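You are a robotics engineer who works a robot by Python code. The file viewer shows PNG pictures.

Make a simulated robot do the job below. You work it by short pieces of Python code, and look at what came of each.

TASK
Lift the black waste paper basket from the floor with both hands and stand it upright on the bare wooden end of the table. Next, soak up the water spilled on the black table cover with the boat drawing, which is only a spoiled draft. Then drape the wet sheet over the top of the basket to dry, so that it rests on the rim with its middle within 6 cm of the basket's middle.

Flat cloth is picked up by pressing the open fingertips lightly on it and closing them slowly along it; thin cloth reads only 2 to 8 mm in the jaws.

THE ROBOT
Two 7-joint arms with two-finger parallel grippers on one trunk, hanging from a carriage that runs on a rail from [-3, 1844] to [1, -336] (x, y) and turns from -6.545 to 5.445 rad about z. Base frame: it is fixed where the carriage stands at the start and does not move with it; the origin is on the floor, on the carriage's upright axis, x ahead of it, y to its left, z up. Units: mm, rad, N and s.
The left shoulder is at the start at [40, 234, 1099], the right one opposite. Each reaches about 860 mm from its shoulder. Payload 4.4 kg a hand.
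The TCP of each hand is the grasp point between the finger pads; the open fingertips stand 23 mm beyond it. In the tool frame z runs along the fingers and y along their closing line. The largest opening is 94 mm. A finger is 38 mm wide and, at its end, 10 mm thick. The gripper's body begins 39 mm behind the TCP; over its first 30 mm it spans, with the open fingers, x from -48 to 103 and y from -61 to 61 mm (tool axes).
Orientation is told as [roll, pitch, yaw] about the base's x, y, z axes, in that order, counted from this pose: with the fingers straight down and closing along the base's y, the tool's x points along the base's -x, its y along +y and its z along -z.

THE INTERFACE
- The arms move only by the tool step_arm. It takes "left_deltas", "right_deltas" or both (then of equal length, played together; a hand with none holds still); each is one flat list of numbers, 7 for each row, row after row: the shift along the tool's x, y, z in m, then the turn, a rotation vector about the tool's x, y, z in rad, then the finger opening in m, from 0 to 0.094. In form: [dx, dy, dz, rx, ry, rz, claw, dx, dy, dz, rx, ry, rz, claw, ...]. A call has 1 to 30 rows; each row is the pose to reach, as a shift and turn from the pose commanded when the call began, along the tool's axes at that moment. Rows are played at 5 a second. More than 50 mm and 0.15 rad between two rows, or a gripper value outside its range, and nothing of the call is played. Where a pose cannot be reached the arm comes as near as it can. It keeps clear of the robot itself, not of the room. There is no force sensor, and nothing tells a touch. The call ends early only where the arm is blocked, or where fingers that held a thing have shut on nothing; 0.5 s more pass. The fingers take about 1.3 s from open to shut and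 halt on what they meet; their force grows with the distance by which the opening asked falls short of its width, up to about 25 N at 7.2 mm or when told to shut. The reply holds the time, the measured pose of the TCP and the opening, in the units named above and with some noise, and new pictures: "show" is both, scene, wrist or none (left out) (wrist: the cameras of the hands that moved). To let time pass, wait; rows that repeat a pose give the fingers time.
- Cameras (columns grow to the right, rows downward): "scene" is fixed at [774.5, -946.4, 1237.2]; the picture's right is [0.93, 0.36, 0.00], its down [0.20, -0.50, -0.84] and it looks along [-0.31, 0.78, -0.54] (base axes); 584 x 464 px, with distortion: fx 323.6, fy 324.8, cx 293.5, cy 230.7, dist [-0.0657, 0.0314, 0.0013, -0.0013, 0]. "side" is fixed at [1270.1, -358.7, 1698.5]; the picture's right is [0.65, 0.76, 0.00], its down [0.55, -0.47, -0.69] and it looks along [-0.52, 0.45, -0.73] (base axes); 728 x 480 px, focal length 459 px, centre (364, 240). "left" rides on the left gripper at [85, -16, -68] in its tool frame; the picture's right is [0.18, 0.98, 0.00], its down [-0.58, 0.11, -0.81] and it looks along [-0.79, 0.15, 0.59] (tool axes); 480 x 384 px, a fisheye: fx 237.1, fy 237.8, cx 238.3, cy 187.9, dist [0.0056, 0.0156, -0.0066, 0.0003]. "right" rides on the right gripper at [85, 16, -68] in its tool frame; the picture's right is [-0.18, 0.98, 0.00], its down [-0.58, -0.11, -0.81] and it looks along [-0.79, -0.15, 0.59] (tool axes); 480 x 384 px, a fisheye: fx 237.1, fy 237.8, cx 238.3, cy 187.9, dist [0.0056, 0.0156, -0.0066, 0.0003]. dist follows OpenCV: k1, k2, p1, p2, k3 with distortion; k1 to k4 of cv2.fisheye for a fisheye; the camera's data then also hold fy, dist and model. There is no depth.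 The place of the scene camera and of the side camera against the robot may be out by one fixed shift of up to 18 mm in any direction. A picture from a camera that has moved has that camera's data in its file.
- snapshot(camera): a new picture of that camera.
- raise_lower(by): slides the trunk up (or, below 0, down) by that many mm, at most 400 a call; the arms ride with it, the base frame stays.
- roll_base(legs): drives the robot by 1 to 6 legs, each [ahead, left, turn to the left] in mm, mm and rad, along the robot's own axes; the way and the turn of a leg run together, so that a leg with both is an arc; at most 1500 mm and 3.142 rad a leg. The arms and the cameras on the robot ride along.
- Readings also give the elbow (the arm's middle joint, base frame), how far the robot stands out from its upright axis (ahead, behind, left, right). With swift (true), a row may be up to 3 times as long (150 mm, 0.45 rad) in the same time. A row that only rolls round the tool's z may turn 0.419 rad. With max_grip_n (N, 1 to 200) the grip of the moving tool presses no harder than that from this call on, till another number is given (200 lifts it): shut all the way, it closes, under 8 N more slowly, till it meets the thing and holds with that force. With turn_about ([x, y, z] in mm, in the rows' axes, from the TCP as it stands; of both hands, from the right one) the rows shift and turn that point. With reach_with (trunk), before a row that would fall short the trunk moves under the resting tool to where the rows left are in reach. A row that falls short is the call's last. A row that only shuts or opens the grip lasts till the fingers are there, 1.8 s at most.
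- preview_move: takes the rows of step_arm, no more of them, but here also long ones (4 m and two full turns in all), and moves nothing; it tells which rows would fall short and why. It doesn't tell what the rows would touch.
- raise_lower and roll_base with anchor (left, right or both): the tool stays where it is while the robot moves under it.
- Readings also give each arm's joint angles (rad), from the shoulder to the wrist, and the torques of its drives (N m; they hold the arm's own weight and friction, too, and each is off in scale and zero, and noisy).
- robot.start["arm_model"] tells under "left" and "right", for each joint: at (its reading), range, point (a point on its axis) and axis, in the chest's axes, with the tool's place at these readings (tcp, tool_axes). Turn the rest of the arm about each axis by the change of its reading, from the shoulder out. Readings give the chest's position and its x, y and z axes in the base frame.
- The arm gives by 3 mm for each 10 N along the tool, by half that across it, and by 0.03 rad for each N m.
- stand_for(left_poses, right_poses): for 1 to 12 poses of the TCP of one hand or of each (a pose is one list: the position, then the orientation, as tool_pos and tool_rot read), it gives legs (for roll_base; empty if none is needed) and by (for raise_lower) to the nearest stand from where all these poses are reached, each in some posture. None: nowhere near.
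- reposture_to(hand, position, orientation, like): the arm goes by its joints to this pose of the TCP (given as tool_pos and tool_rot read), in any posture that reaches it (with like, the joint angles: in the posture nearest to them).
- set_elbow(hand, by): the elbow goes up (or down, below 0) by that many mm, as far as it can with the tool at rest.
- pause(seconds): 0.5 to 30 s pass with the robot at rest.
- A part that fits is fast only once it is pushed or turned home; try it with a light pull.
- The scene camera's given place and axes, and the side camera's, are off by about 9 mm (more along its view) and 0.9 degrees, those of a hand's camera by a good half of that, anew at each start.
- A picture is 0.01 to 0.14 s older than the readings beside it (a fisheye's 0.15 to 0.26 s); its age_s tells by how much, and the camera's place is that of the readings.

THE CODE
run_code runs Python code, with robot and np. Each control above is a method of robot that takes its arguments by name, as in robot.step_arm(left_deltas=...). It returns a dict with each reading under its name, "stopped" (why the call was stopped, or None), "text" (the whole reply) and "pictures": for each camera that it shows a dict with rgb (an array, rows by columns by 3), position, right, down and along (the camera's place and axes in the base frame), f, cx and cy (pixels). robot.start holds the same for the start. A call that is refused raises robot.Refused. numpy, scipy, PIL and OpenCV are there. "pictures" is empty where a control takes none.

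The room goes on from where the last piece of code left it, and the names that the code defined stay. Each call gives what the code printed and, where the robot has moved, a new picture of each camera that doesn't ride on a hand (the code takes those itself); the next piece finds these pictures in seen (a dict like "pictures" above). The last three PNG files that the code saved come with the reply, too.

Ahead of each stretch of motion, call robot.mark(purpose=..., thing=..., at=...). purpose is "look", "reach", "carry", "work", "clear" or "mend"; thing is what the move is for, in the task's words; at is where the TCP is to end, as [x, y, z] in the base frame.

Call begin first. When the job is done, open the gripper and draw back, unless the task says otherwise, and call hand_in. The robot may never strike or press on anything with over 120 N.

Request:
begin()

```text
The code runs in /workdir/runs/start0.
time_s: 0.0
left_tool_pos: [491.4, 124.3, 1025.1]
left_tool_rot: [0.001, -0.002, 0.001]
left_finger_gap: 93.8
left_joint angles: [1.384, 0.518, -1.065, 1.845, 1.517, -2.011, 1.274]
left_joint torques: [19.88, 1.23, 8.12, 0.79, 0.1, -0.03, -0.06]
left_elbow: [375.5, 396.2, 1050.8]
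right_tool_pos: [390.9, -328.0, 1104.9]
right_tool_rot: [0.002, -0.001, 0.0]
right_finger_gap: 93.8
right_joint angles: [1.602, 1.147, -1.07, 2.117, 1.878, -2.011, 1.042]
right_joint torques: [14.58, 1.01, 7.0, -3.03, -0.08, 0.26, 0.25]
right_elbow: [219.6, -563.4, 1118.0]
trunk travel left (down, up): [-236.0, 534.0]
robot x, y, heading: [1.2, 1.0, -0.0]
stands out: [540.0, 94.0, 473.0, 642.0]
chest position: [-0.2, -0.2, 1098.8]
chest axes: [[1.0, 0.0, 0.0], [0.0, 1.0, 0.0], [0.0, 0.0, 1.0]]
at 0 s; pictures: scene, side
```

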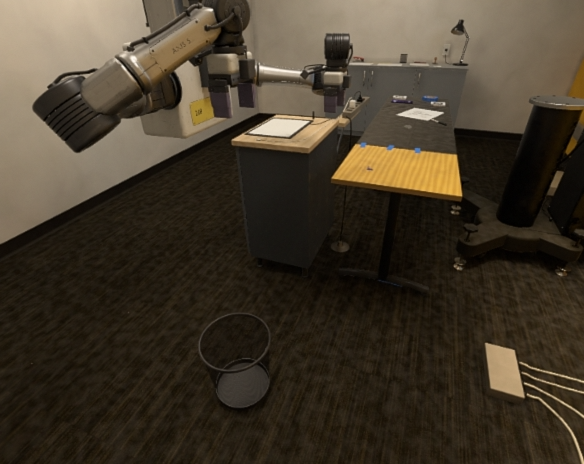

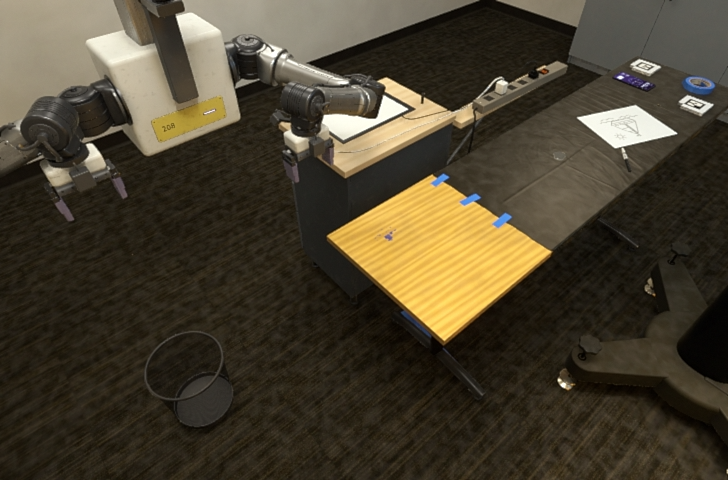

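```python
import cv2, json
from PIL import Image
s=robot.start
print(s.keys())
for k,v in s.items():
    if k not in('pictures','text'): print(k,v)
for c,p in s['pictures'].items():
    print(c,{k:(v if k!='rgb' else v.shape) for k,v in p.items()})
def up(img,name,box=None,k=2):
    if box: img=img[box[1]:box[3],box[0]:box[2]]
    Image.fromarray(cv2.resize(np.ascontiguousarray(img),None,fx=k,fy=k,interpolation=cv2.INTER_CUBIC)).save(name)
P={}
for c in ['left','right']:
    r=robot.snapshot(camera=c); P[c]=r['pictures'][c]; up(P[c]['rgb'],c+'.png')
    print(c,{k:(v if k!='rgb' else v.shape) for k,v in P[c].items()})
up(s['pictures']['side']['rgb'],'side.png')
```

```text
dict_keys(['stopped', 'text', 'time_s', 'left_tool_pos', 'left_tool_rot', 'left_finger_gap', 'left_joint angles', 'left_joint torques', 'left_elbow', 'right_tool_pos', 'right_tool_rot', 'right_finger_gap', 'right_joint angles', 'right_joint torques', 'right_elbow', 'trunk travel left (down, up)', 'robot x, y, heading', 'stands out', 'chest position', 'chest axes', 'pictures', 'arm_model'])
stopped None
time_s 0.0
left_tool_pos [491.4, 124.3, 1025.1]
left_tool_rot [0.001, -0.002, 0.001]
left_finger_gap 93.8
left_joint angles [1.384, 0.518, -1.065, 1.845, 1.517, -2.011, 1.274]
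left_joint torques [19.88, 1.23, 8.12, 0.79, 0.1, -0.03, -0.06]
left_elbow [375.5, 396.2, 1050.8]
right_tool_pos [390.9, -328.0, 1104.9]
right_tool_rot [0.002, -0.001, 0.0]
right_finger_gap 93.8
right_joint angles [1.602, 1.147, -1.07, 2.117, 1.878, -2.011, 1.042]
right_joint torques [14.58, 1.01, 7.0, -3.03, -0.08, 0.26, 0.25]
right_elbow [219.6, -563.4, 1118.0]
trunk travel left (down, up) [-236.0, 534.0]
robot x, y, heading [1.2, 1.0, -0.0]
stands out [540.0, 94.0, 473.0, 642.0]
chest position [-0.2, -0.2, 1098.8]
chest axes [[1.0, 0.0, 0.0], [0.0, 1.0, 0.0], [0.0, 0.0, 1.0]]
arm_model {'left': {'at': [1.38335, 0.51766, -1.06413, 1.84499, 1.51704, -2.0101, 1.27339], 'range': [[-1.15192, 2.96706], [-0.40143, 2.56563], [-2.56563, 2.56563], [0.03491, 2.51327], [-2.86234, 2.86234], [-2.00713, 2.00713], [-3.00197, 3.00197]], 'point': [[40.0, 161.4, 0.0], [40.0, 234.4, 0.0], [135.9, 290.0, -18.2], [375.8, 395.9, -48.3], [433.5, 314.3, -5.5], [492.2, 122.7, 88.6], [492.2, 122.7, 33.6]], 'axis': [[0.0, -1.0, 0.0], [0.1864, 0.0, 0.9825], [-0.8537, -0.4949, 0.162], [0.073, -0.4217, -0.9038], [-0.2652, 0.8654, -0.4252], [-0.9561, -0.293, 0.0], [0.0, -0.0001, 1.0]], 'slides': [False, False, False, False, False, False, False], 'tcp': [492.2, 122.7, -73.4], 'tool_axes': [[-1.0, 0.0, 0.0], [0.0, 1.0, 0.0001], [0.0, 0.0001, -1.0]]}, 'right': {'at': [1.60291, 1.14668, -1.07024, 2.11761, 1.87763, -2.00992, 1.04214], 'range': [[-1.15192, 2.96706], [-0.40143, 2.56563], [-2.56563, 2.56563], [0.03491, 2.51327], [-2.86234, 2.86234], [-2.00713, 2.00713], [-3.00197, 3.00197]], 'point': [[40.0, -161.4, 0.0], [40.0, -234.3, 0.0], [86.2, -336.7, 1.5], [218.5, -564.4, 20.8], [289.7, -501.4, 73.6], [390.6, -328.3, 167.6], [390.6, -328.3, 112.6]], 'axis': [[0.0, -1.0, 0.0], [0.0321, 0.0, -0.9995],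 [0.4112, -0.9114, 0.0132], [-0.4653, -0.1974, 0.8628], [0.4557, 0.7822, 0.4248], [0.8639, -0.5036, 0.0006], [0.0002, -0.0007, -1.0]], 'slides': [False, False, False, False, False, False, False], 'tcp': [390.6, -328.4, 5.6], 'tool_axes': [[-1.0, -0.0008, -0.0002], [-0.0008, 1.0, -0.0007], [0.0002, -0.0007, -1.0]]}}
scene {'position': array([ 774.5, -946.4, 1237.2]), 'right': array([0.9317, 0.3631, 0.    ]), 'down': array([ 0.196 , -0.503 , -0.8418]), 'along': array([-0.3057,  0.7843, -0.5398]), 'f': 323.6, 'cx': 293.5, 'cy': 230.7, 'fy': 324.8, 'dist': array([-0.0657,  0.0314,  0.0013, -0.0013,  0.    ]), 'model': 'radial', 'age_s': 0.044, 'rgb': (464, 584, 3)}
right {'position': array([ 305.1, -311.4, 1172.3]), 'right': array([ 0.1826,  0.9832, -0.0021]), 'down': array([ 0.5816, -0.1064,  0.8065]), 'along': array([ 0.7927, -0.1485, -0.5912]), 'f': 237.1, 'cx': 238.3, 'cy': 187.9, 'fy': 237.8, 'dist': array([ 0.0056,  0.0156, -0.0066,  0.0003]), 'model': 'fisheye', 'age_s': 0.208, 'rgb': (384, 480, 3)}
left {'position': array([ 407.2,  107.1, 1093.6]), 'right': array([-1.848e-01,  9.828e-01, -8.000e-04]), 'down': array([0.5815, 0.11  , 0.8061]), 'along': array([ 0.7923,  0.1485, -0.5918]), 'f': 237.1, 'cx': 238.3, 'cy': 187.9, 'fy': 237.8, 'dist': array([ 0.0056,  0.0156, -0.0066,  0.0003]), 'model': 'fisheye', 'age_s': 0.239, 'rgb': (384, 480, 3)}
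side {'position': array([1270.1, -358.7, 1698.5]), 'right': array([0.6488, 0.761 , 0.    ]), 'down': array([ 0.5523, -0.4709, -0.6879]), 'along': array([-0.5235,  0.4463, -0.7258]), 'f': 459.3, 'cx': 364.0, 'cy': 240.0, 'age_s': 0.043, 'rgb': (480, 728, 3)}
left {'position': array([ 407.2,  107.1, 1093.6]), 'right': array([-1.848e-01,  9.828e-01, -8.000e-04]), 'down': array([0.5815, 0.11  , 0.8061]), 'along': array([ 0.7923,  0.1485, -0.5918]), 'f': 237.1, 'cx': 238.3, 'cy': 187.9, 'fy': 237.8, 'dist': array([ 0.0056,  0.0156, -0.0066,  0.0003]), 'model': 'fisheye', 'age_s': 0.239, 'rgb': (384, 480, 3)}
right {'position': array([ 305.1, -311.4, 1172.3]), 'right': array([ 0.1826,  0.9832, -0.0021]), 'down': array([ 0.5816, -0.1064,  0.8065]), 'along': array([ 0.7927, -0.1485, -0.5912]), 'f': 237.1, 'cx': 238.3, 'cy': 187.9, 'fy': 237.8, 'dist': array([ 0.0056,  0.0156, -0.0066,  0.0003]), 'model': 'fisheye', 'age_s': 0.208, 'rgb': (384, 480, 3)}
at 0 s; pictures: left.png, right.png, side.png
```

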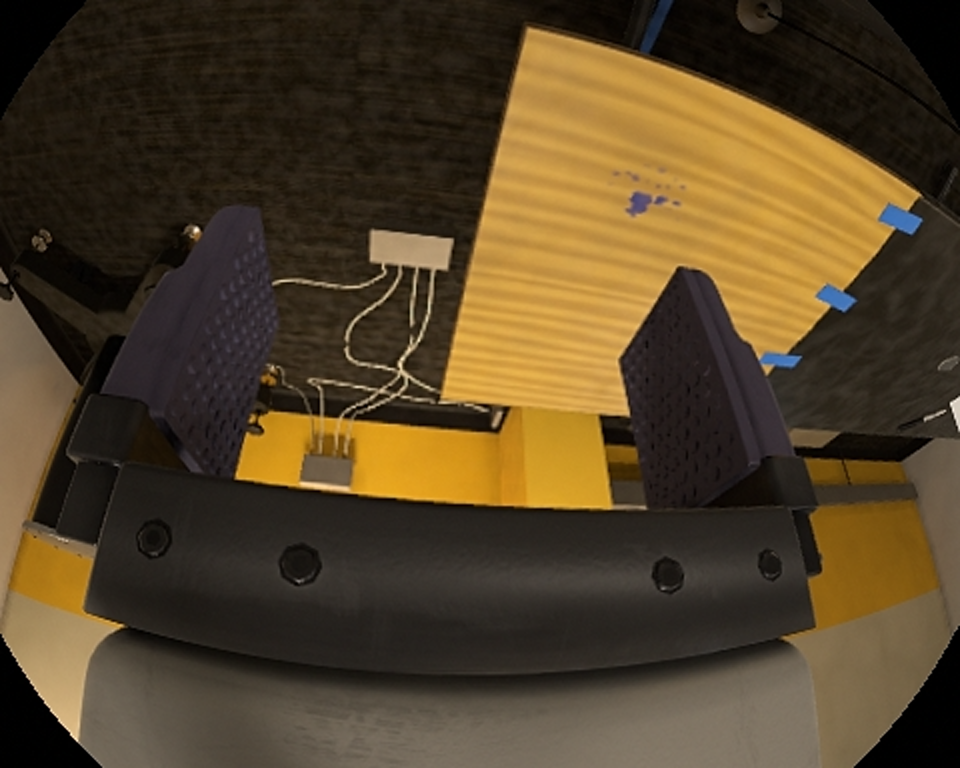

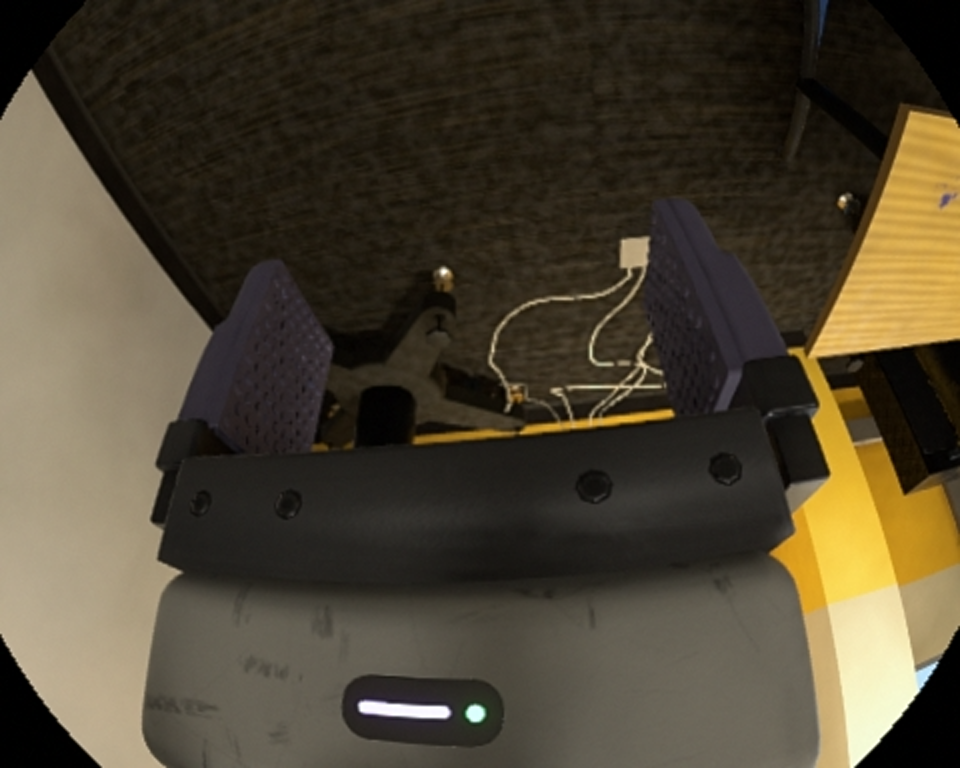

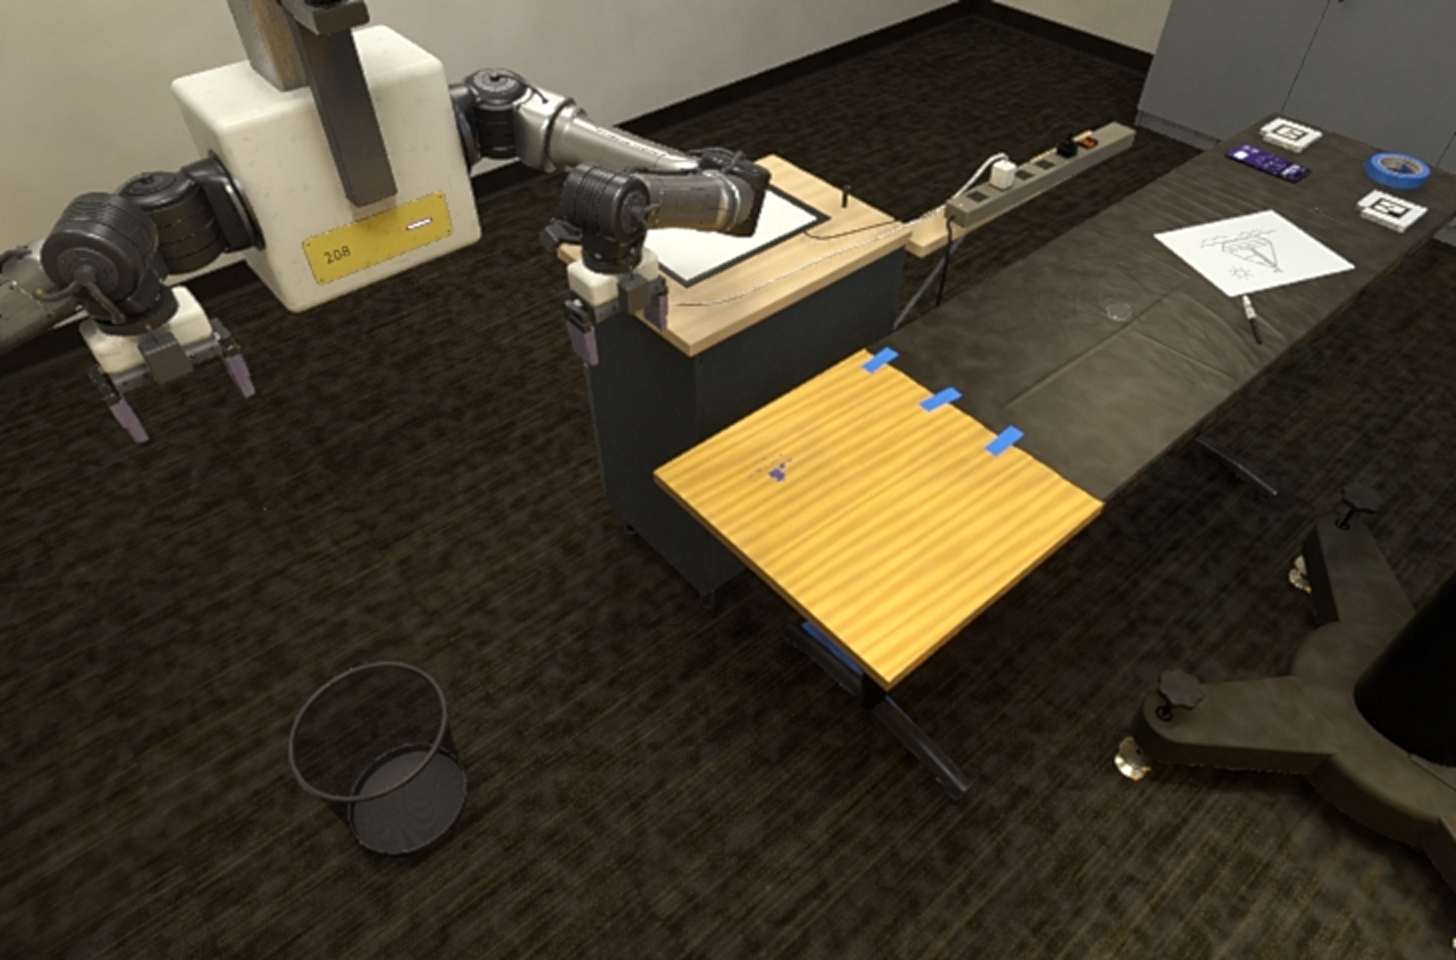

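```python
from scipy.spatial.transform import Rotation as Rot
from scipy.optimize import least_squares
def snap(c,n=1):
    ims=[]
    for i in range(n):
        p=robot.snapshot(camera=c)['pictures'][c]; ims.append(p['rgb'].astype(float))
    p=dict(p); p['f32']=np.mean(ims,0); p['rgb']=p['f32'].round().astype(np.uint8); return p
def K(p): return np.array([[p['f'],0,p['cx']],[0,p.get('fy',p['f']),p['cy']],[0,0,1.]])
def Rc(p): return np.array([p['right'],p['down'],p['along']])
def ray(p,uv):
    uv=np.array(uv,float).reshape(-1,1,2)
    m=p.get('model')
    if m=='fisheye':
        xy=(uv.reshape(-1,2)-[p['cx'],p['cy']])/[p['f'],p['fy']]
        td=np.linalg.norm(xy,axis=1); t=td.copy(); k=p['dist']
        for i in range(20): t=td/(1+k[0]*t**2+k[1]*t**4+k[2]*t**6+k[3]*t**8)
        d=np.c_[xy/np.maximum(td,1e-9)[:,None]*np.sin(t)[:,None],np.cos(t)]
    else:
        n=cv2.undistortPoints(uv,K(p),np.array(p['dist']) if m else None).reshape(-1,2)
        d=np.c_[n,np.ones(len(n))]
    d=d@Rc(p); return d/np.linalg.norm(d,axis=1)[:,None]
def proj(p,X):
    X=np.array(X,float).reshape(-1,3); c=(X-p['position'])@Rc(p).T
    m=p.get('model')
    if m=='fisheye':
        r=np.linalg.norm(c[:,:2],axis=1); t=np.arctan2(r,c[:,2]); k=p['dist']
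        td=t*(1+k[0]*t**2+k[1]*t**4+k[2]*t**6+k[3]*t**8)
        return c[:,:2]/np.maximum(r,1e-9)[:,None]*td[:,None]*[p['f'],p['fy']]+[p['cx'],p['cy']]
    return cv2.projectPoints(c,np.zeros(3),np.zeros(3),K(p),np.array(p['dist']) if m else None)[0].reshape(-1,2)
def onz(p,uv,z):
    d=ray(p,uv); o=np.array(p['position']); return o+d*((z-o[2])/d[:,2])[:,None]
def tri(*obs):
    A=np.zeros((3,3));b=np.zeros(3)
    for p,uv in obs:
        d=ray(p,uv)[0]; M=np.eye(3)-np.outer(d,d); A+=M; b+=M@p['position']
    X=np.linalg.solve(A,b)
    return X.round(1),[np.round(proj(p,X)[0]-uv,1) for p,uv in obs]
def crop(p,name,box,k=4,gam=1.0,pts=None,grid=20):
    im=p.get('f32',p['rgb']).astype(np.float32)[box[1]:box[3],box[0]:box[2]]
    im=cv2.resize(im,None,fx=k,fy=k,interpolation=cv2.INTER_CUBIC).clip(0,255)
    im=(255*(im/255)**gam).astype(np.uint8).copy()
    if grid:
        for x in range((box[0]//grid+1)*grid,box[2],grid):
            X=int((x-box[0]+.5)*k); cv2.line(im,(X,0),(X,8),(255,255,0),1); cv2.putText(im,str(x),(X-12,20),0,.4,(255,255,0))
        for y in range((box[1]//grid+1)*grid,box[3],grid):
            Y=int((y-box[1]+.5)*k); cv2.line(im,(0,Y),(8,Y),(255,255,0),1); cv2.putText(im,str(y),(10,Y+4),0,.4,(255,255,0))
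    if pts is not None:
        for u,v in pts: cv2.circle(im,(int((u-box[0]+.5)*k),int((v-box[1]+.5)*k)),2,(255,0,0),-1)
    Image.fromarray(im).save(name)
np.set_printoptions(suppress=True,precision=3,linewidth=150)
S0=snap('scene',8);D0=snap('side',8);L0=snap('left',4);R0=snap('right',4)
crop(S0,'a.png',(180,295,300,420),8,.55)
crop(D0,'b.png',(130,315,250,440),8,.55)
crop(D0,'c.png',(500,50,728,220),6,.8)
```

```text
at 0 s; pictures: a.png, b.png, c.png
```

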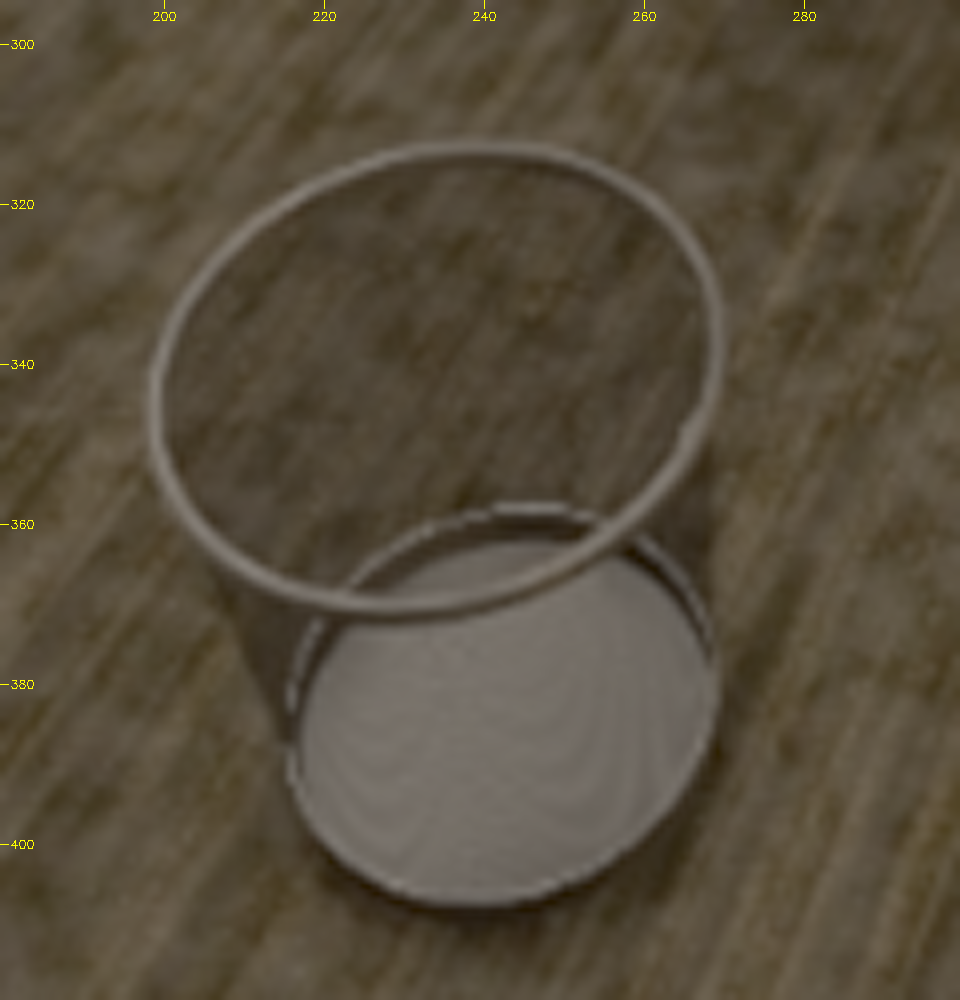

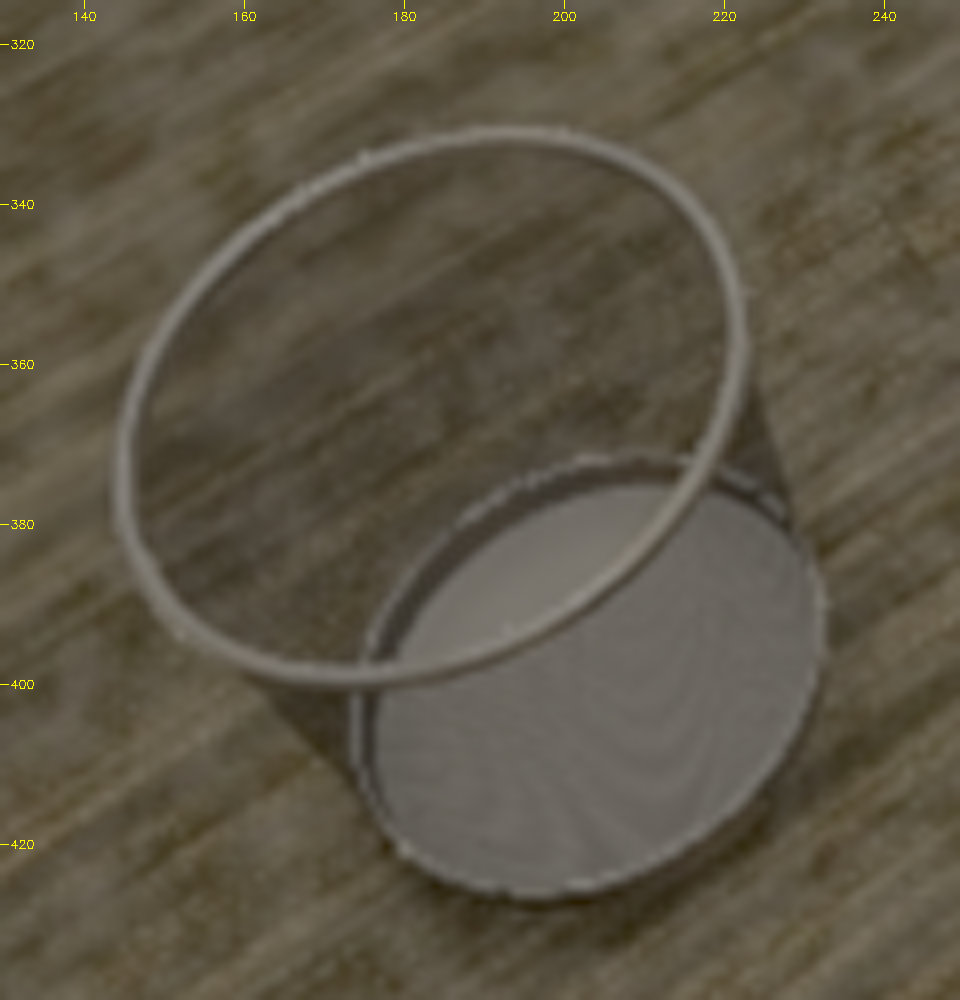

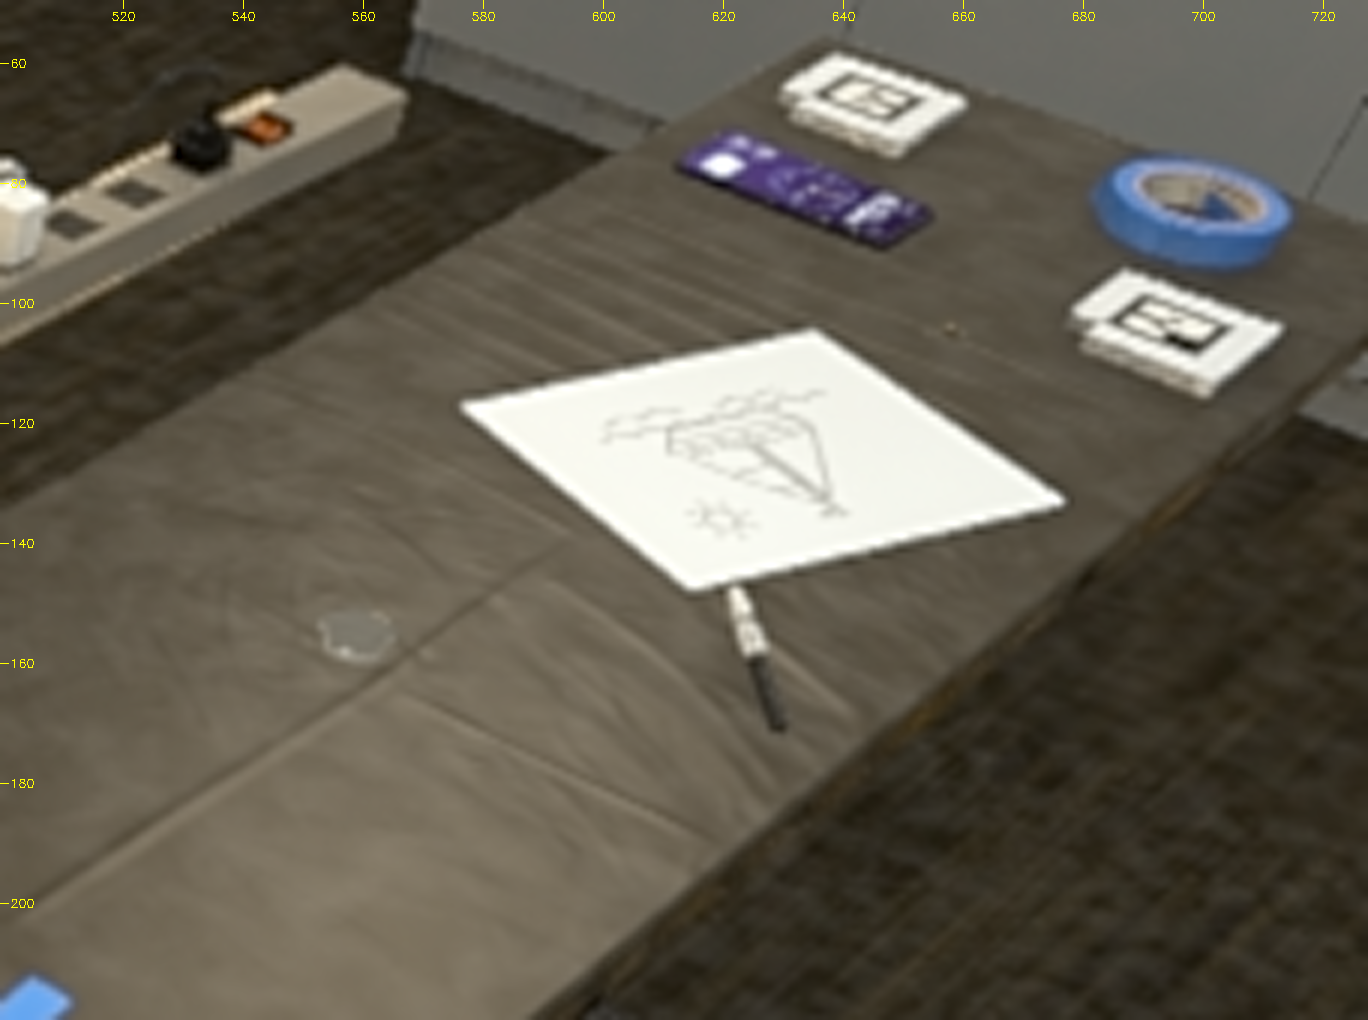

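```python
crop(S0,'a.png',(320,80,480,210),8,.8)
crop(D0,'b.png',(315,160,565,355),5,.9)
crop(L0,'c.png',(200,0,480,230),4,.9)
```

```text
at 0 s; pictures: a.png, b.png, c.png
```

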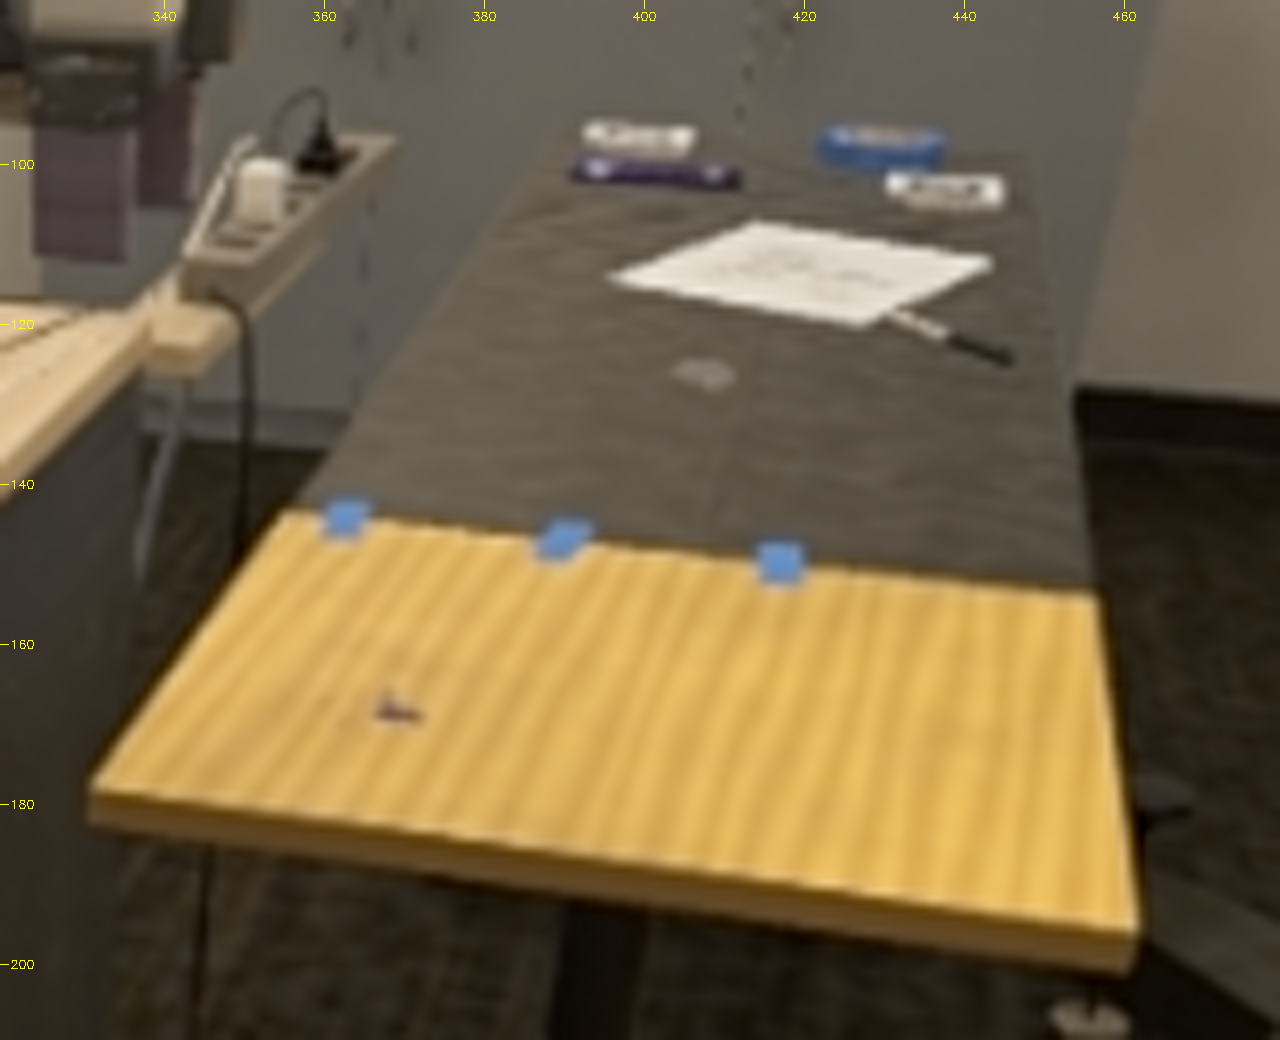

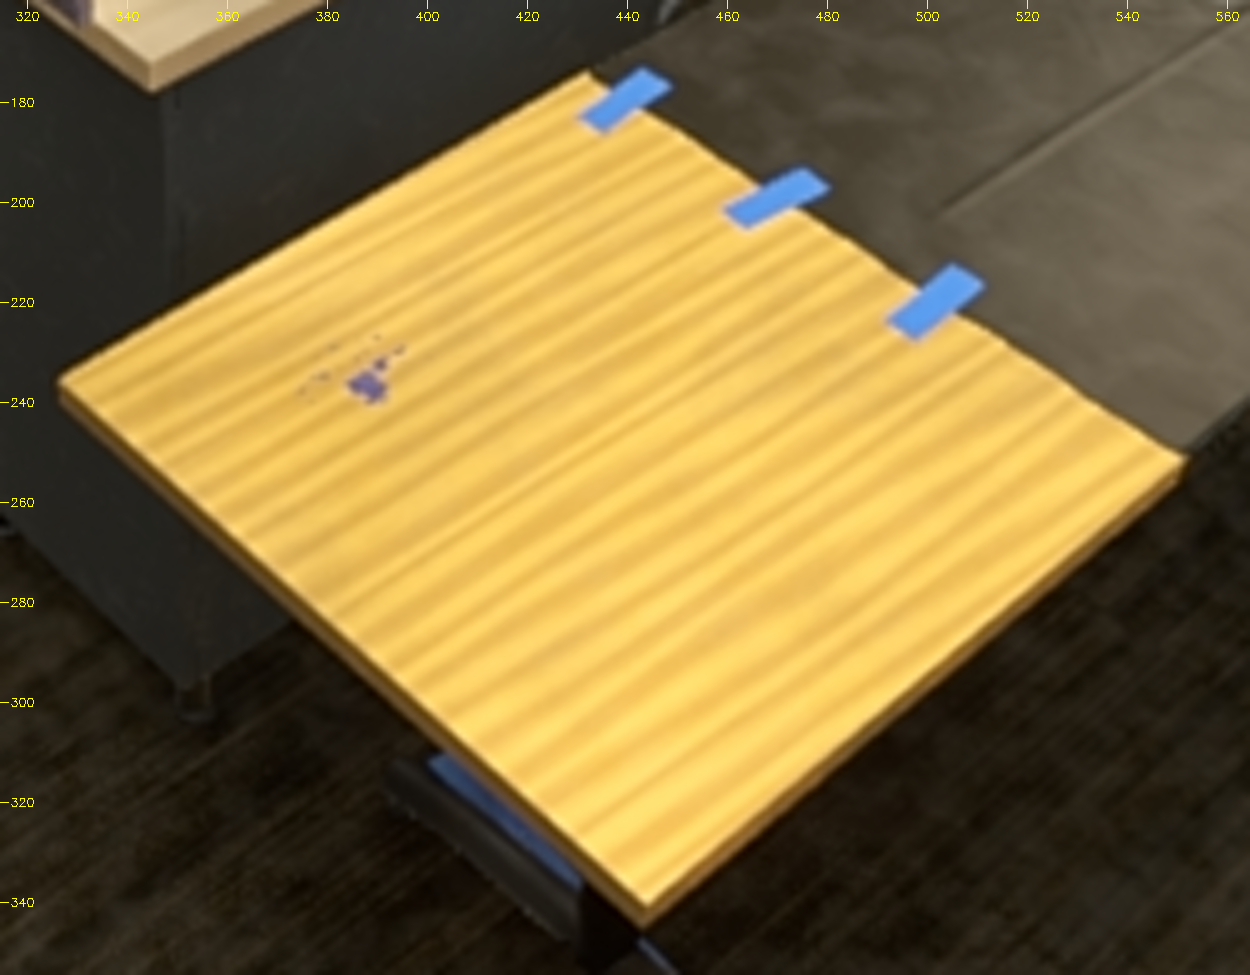

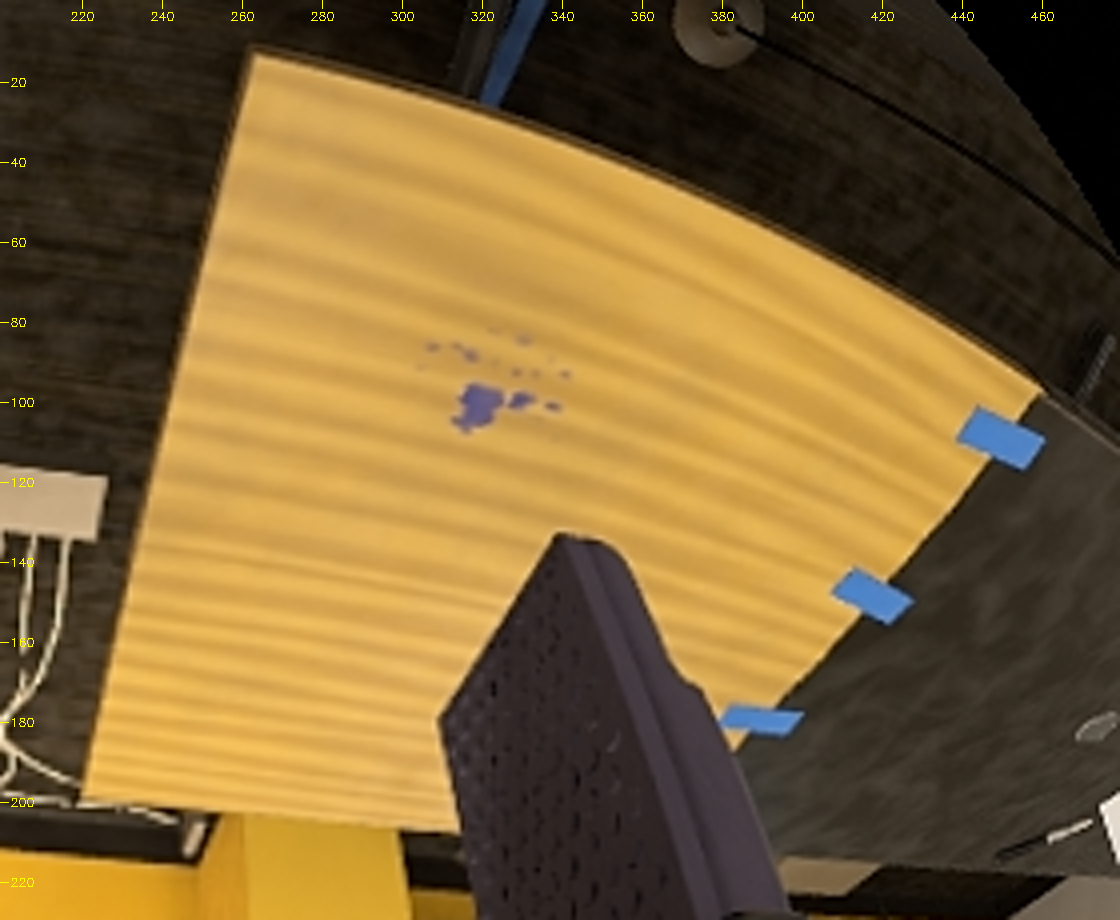

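```python
def cv(box,k,d): return {n:np.array([box[0]+x/k-.5,box[1]+y/k-.5]) for n,(x,y) in d.items()}
oS=cv((320,80),8,dict(A=(90,787),B=(1139,930),C=(1098,597),D=(285,511),t1=(346,518),t2=(564,540),t3=(781,562),st=(397,713),pud=(704,373),P1=(607,278),P2=(755,221),P3=(995,260),P4=(862,327),m1=(890,315),m2=(1013,360)))
oD=cv((315,160),5,dict(A=(58,381),B=(645,906),C=(1186,460),D=(588,70),t1=(625,100),t2=(776,197),t3=(935,302),st=(368,387)))
oD.update(cv((500,50),6,dict(pud=(357,635),P1=(459,406),P2=(815,328),P3=(1069,502),P4=(692,591),m1=(735,588),m2=(780,730))))
oL=cv((200,0),4,dict(A=(253,54),B=(82,797),D=(1041,392),t1=(1001,438),t2=(872,596),t3=(761,720),st=(479,405),pud=(1096,728),m1=(1090,823),m2=(1000,855),P4=(1100,805)))
oR=cv((0,0),2,dict(A=(908,110),B=(808,357),st=(946,200)))
for n in oS:
    ob=[(p,o[n]) for p,o in((S0,oS),(D0,oD),(L0,oL),(R0,oR)) if n in o]
    print(n,*tri(*ob))
rimS=np.array(list(cv((180,295),8,dict(enumerate([(480,147),(330,183),(205,283),(156,400),(205,540),(300,595),(400,606),(540,570),(660,475),(717,340),(670,220),(580,163)]))).values()))
rimD=np.array(list(cv((130,315),8,dict(enumerate([(510,133),(365,163),(230,250),(150,360),(123,480),(175,615),(330,675),(510,635),(650,535),(738,340),(700,215),(610,150)]))).values()))
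botS=np.array(list(cv((180,295),8,dict(enumerate([(530,508),(430,530),(315,625),(291,700),(296,785),(380,880),(480,903),(600,865),(700,760),(715,660),(660,555)]))).values()))
botD=np.array(list(cv((130,315),8,dict(enumerate([(600,459),(475,515),(375,635),(356,730),(402,848),(530,892),(680,855),(790,740),(822,605),(770,505)]))).values()))
def fitc(P):
    A=np.c_[2*P[:,:2],np.ones(len(P))]; x=np.linalg.lstsq(A,(P[:,:2]**2).sum(1),rcond=None)[0]; r=np.sqrt(x[2]+x[0]**2+x[1]**2)
    return np.r_[x[:2],r,np.std(np.linalg.norm(P[:,:2]-x[:2],axis=1))].round(1)
for z in (240,260,280,300,320): print(z,fitc(onz(S0,rimS,z)),fitc(onz(D0,rimD,z)))
for z in (0,20,40): print(z,fitc(onz(S0,botS,z)),fitc(onz(D0,botD,z)))
def tips(pos): return np.array([[pos[0]+a,pos[1]+b,pos[2]-23] for b in(-57,-47,47,57) for a in(-19,19)])
T=np.r_[tips(s['left_tool_pos']),tips(s['right_tool_pos'])]
crop(S0,'a.png',(190,50,360,135),8,.7,proj(S0,T))
crop(D0,'b.png',(30,140,150,235),8,.7,proj(D0,T))
crop(D0,'c.png',(260,110,360,200),8,.7,proj(D0,T))
```

```text
A [484.3 159.7 734.6] [array([-2.8,  2.7]), array([-1.6, -0.8]), array([1.9, 7.2]), array([2.2, 2.2])]
B [949.5 161.1 739.5] [array([-2.7,  4.5]), array([-0.9, -1. ]), array([1.2, 2.3]), array([1. , 2.9])]
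C [956.9 585.  761.9] [array([0.8, 0.8]), array([-0.7, -1.7])]
D [483.2 613.6 736.2] [array([-1.8,  1.8]), array([ 0.1, -2.1]), array([-1.4,  4.6])]
t1 [520.9 610.1 736.3] [array([-2. ,  2.1]), array([ 0.3, -2.2]), array([-1.4,  4.8])]
t2 [652.8 608.5 738.8] [array([-1.9,  2.4]), array([ 0.5, -2. ]), array([-0.9,  4.2])]
t3 [778.4 607.2 741. ] [array([-1.7,  2.7]), array([ 0.6, -2.4]), array([-0.8,  3.6])]
st [608.2 295.7 737.1] [array([-2.2,  3.2]), array([-0.6, -1.2]), array([0.5, 4.7]), array([1.4, 1.8])]
pud [ 701.5 1029.4  738.9] [array([-1.7,  2.4]), array([ 0.7, -2.9]), array([-1.2,  2.7])]
P1 [ 619.6 1246.   761.6] [array([0.6, 0.8]), array([-0.7, -1.6])]
P2 [ 718.6 1502.5  764.8] [array([0.7, 0.8]), array([-0.8, -1.9])]
P3 [ 915.4 1429.3  764.7] [array([1. , 1.1]), array([-1.1, -2.5])]
P4 [ 804.5 1227.4  736.2] [array([-1.8,  2.5]), array([ 1.1, -3.2]), array([-1.3,  2.3])]
m1 [ 824.9 1229.8  746.6] [array([-1.5,  2.5]), array([ 0.8, -2.9]), array([-0.9,  2.4])]
m2 [ 909.5 1131.2  743. ] [array([-2.4,  3. ]), array([ 1.6, -3.4]), array([-1.4,  2.8])]
240 [ 276.1 -281.7  130.9    2. ] [ 260.3 -324.3  129.5    0.6]
260 [ 286.1 -295.1  128.3    2. ] [ 274.2 -324.8  127.7    0.6]
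280 [ 296.1 -308.4  125.6    1.9] [ 288.  -325.3  125.9    0.6]
300 [ 306.1 -321.7  123.     1.9] [ 301.9 -325.8  124.1    0.6]
320 [ 316.1 -335.1  120.4    1.9] [ 315.7 -326.2  122.4    0.6]
0 [ 294.2 -296.4  110.5    0.7] [ 280.5 -326.3  109.2    0.8]
20 [ 301.9 -306.9  108.7    0.7] [ 292.1 -326.7  107.9    0.8]
40 [ 309.7 -317.4  106.9    0.6] [ 303.8 -327.1  106.6    0.8]
at 0 s; pictures: a.png, b.png, c.png
```

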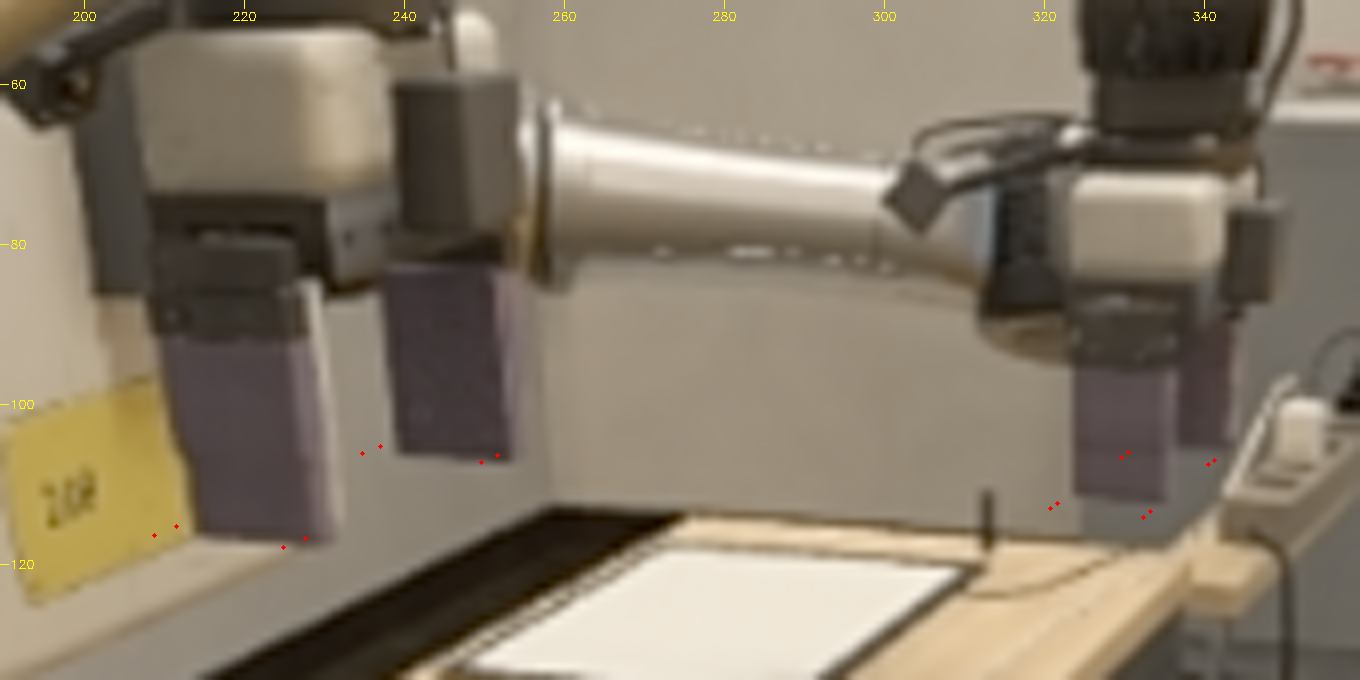

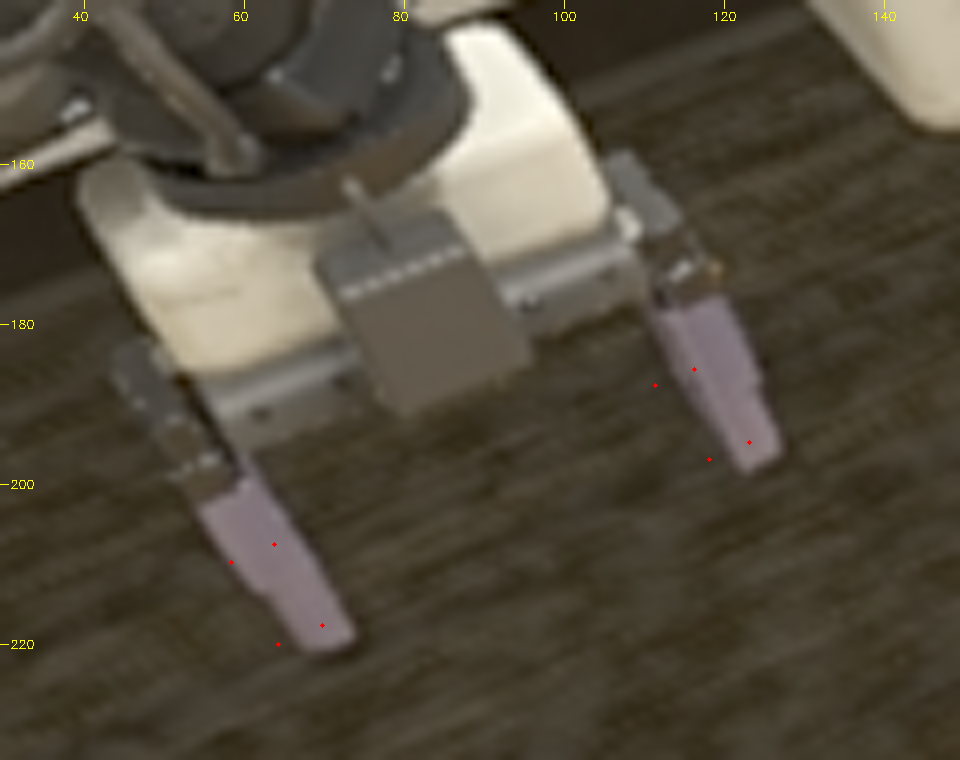

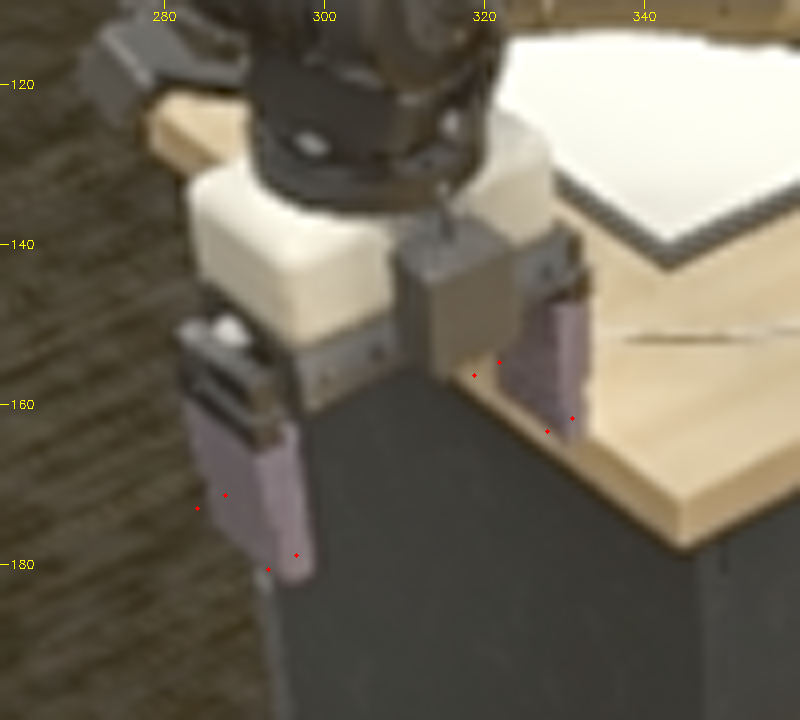

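```python
R0m=np.diag([-1.,1,-1])
def Rtool(rpy): return Rot.from_euler('xyz',rpy).as_matrix()@R0m
lp=np.array([492.,123.2,1025.3]); rp=np.array([390.7,-328.3,1104.7])
def kp(box,k,l): return [(np.array([p[0]+a,p[1]+b,p[2]-23]),np.array([box[0]+x/k-.5,box[1]+y/k-.5])) for p,a,b,x,y in l]
knS=kp((190,50),8,[(rp,-19,-57,196,531),(rp,19,-57,320,544),(rp,19,-47,341,535),(rp,-19,47,399,452),(rp,19,47,513,461),(lp,-19,-57,1075,493),(lp,19,-57,1167,502),(lp,19,47,1231,450)])
knD=kp((30,140),8,[(rp,19,-57,312,657),(rp,19,-47,357,638),(rp,19,47,745,473),(rp,19,57,784,455)])+kp((260,110),8,[(lp,19,-57,288,587),(lp,19,-47,316,574),(lp,19,47,568,445),(lp,19,57,591,432)])
crop(L0,'a.png',(40,80,420,270),3,.6,proj(L0,tips(lp)))
crop(R0,'b.png',(60,80,440,270),3,.6,proj(R0,tips(rp)))
def adj(p,x):
    # x: shift (camera axes, mm), rotvec (camera axes)
    q=dict(p); R=Rc(p); U,_,V=np.linalg.svd(R); R=U@V
    q['position']=np.array(p['position'])+x[:3]@R
    R2=Rot.from_rotvec(x[3:]).as_matrix()@R
    q['right'],q['down'],q['along']=R2; return q
names=list(oS)
X0=np.array([onz(D0,oD[n],740)[0][:2] for n in names])
def res(x,verbose=False):
    c=x[:24].reshape(4,6); zt=x[24]; b=x[25:31]; XY=x[31:].reshape(-1,2)
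    cams=[adj(p,c[i]) for i,p in enumerate((S0,D0,L0,R0))]
    r=[]
    for cam,o in zip(cams,(oS,oD,oL,oR)):
        ns=list(o); X=np.array([np.r_[XY[names.index(n)],zt+(6 if n[0]=='m' else 0)] for n in ns])
        r.append(((proj(cam,X)-np.array([o[n] for n in ns]))/np.array([1.5 if n[0]=='m' else .5 for n in ns])[:,None]).ravel())
    for cam,kn in zip(cams,(knS,knD)):
        r.append((proj(cam,[a for a,_ in kn])-np.array([u for _,u in kn])).ravel()/.7)
    for cam,rim,bot in zip(cams,(rimS,rimD),(botS,botD)):
        r.append((np.linalg.norm(onz(cam,rim,b[2])[:,:2]-b[:2],axis=1)-b[3])/2)
        r.append((np.linalg.norm(onz(cam,bot,b[4])[:,:2]-b[:2],axis=1)-b[5])/2)
    r.append([(b[4]-25)/6])
    for i in range(4):
        f=1 if i<2 else .55
        r.append(c[i,:3]/((10 if i<2 else 4))); r.append(c[i,3:]/(.011*f))
    if verbose: print([np.round(np.sqrt(np.mean(np.square(a))),2) for a in r])
    return np.concatenate(r)
x0=np.r_[np.zeros(24),740,300,-320,290,125,25,108,X0.ravel()]
sol=least_squares(res,x0,x_scale='jac'); x=sol.x; res(x,True)
cal=dict(zip(['scene','side','left','right'],x[:24].reshape(4,6)))
sd=np.sqrt(np.diag(np.linalg.inv(sol.jac.T@sol.jac)))
print(cal,'\ntable',x[24],'basket',x[25:31],sd[24:31])
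W=dict(zip(names,x[31:].reshape(-1,2))); print(W)
```

```text
[np.float64(0.42), np.float64(0.35), np.float64(0.38), np.float64(0.85), np.float64(0.31), np.float64(0.41), np.float64(0.66), np.float64(0.43), np.float64(0.37), np.float64(0.54), np.float64(0.11), np.float64(0.69), np.float64(1.08), np.float64(0.3), np.float64(0.52), np.float64(1.04), np.float64(0.36), np.float64(0.72), np.float64(0.32)]
{'scene': array([-2.74 ,  7.195, -9.205, -0.   ,  0.013, -0.016]), 'side': array([-0.216,  4.948, -1.745, -0.008,  0.006,  0.   ]), 'left': array([ 2.233,  1.409,  6.677,  0.002,  0.001, -0.002]), 'right': array([ 1.34 ,  2.227, -4.252,  0.001, -0.001, -0.003])} 
table 738.3165588134386 basket [ 278.823 -329.773  286.077  125.967   24.32   108.595] [1.683 3.063 2.556 3.324 0.596 4.117 0.558]
{'A': array([479.866, 157.117]), 'B': array([944.608, 159.653]), 'C': array([944.585, 604.79 ]), 'D': array([478.751, 605.166]), 't1': array([515.803, 601.226]), 't2': array([646.638, 601.281]), 't3': array([771.775, 601.512]), 'st': array([603.655, 292.435]), 'pud': array([ 695.634, 1018.426]), 'P1': array([ 595.66 , 1285.973]), 'P2': array([ 695.907, 1554.007]), 'P3': array([ 900.313, 1474.233]), 'P4': array([ 797.95 , 1209.537]), 'm1': array([ 818.322, 1218.993]), 'm2': array([ 901.698, 1113.85 ])}
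at 0 s; pictures: a.png, b.png
```

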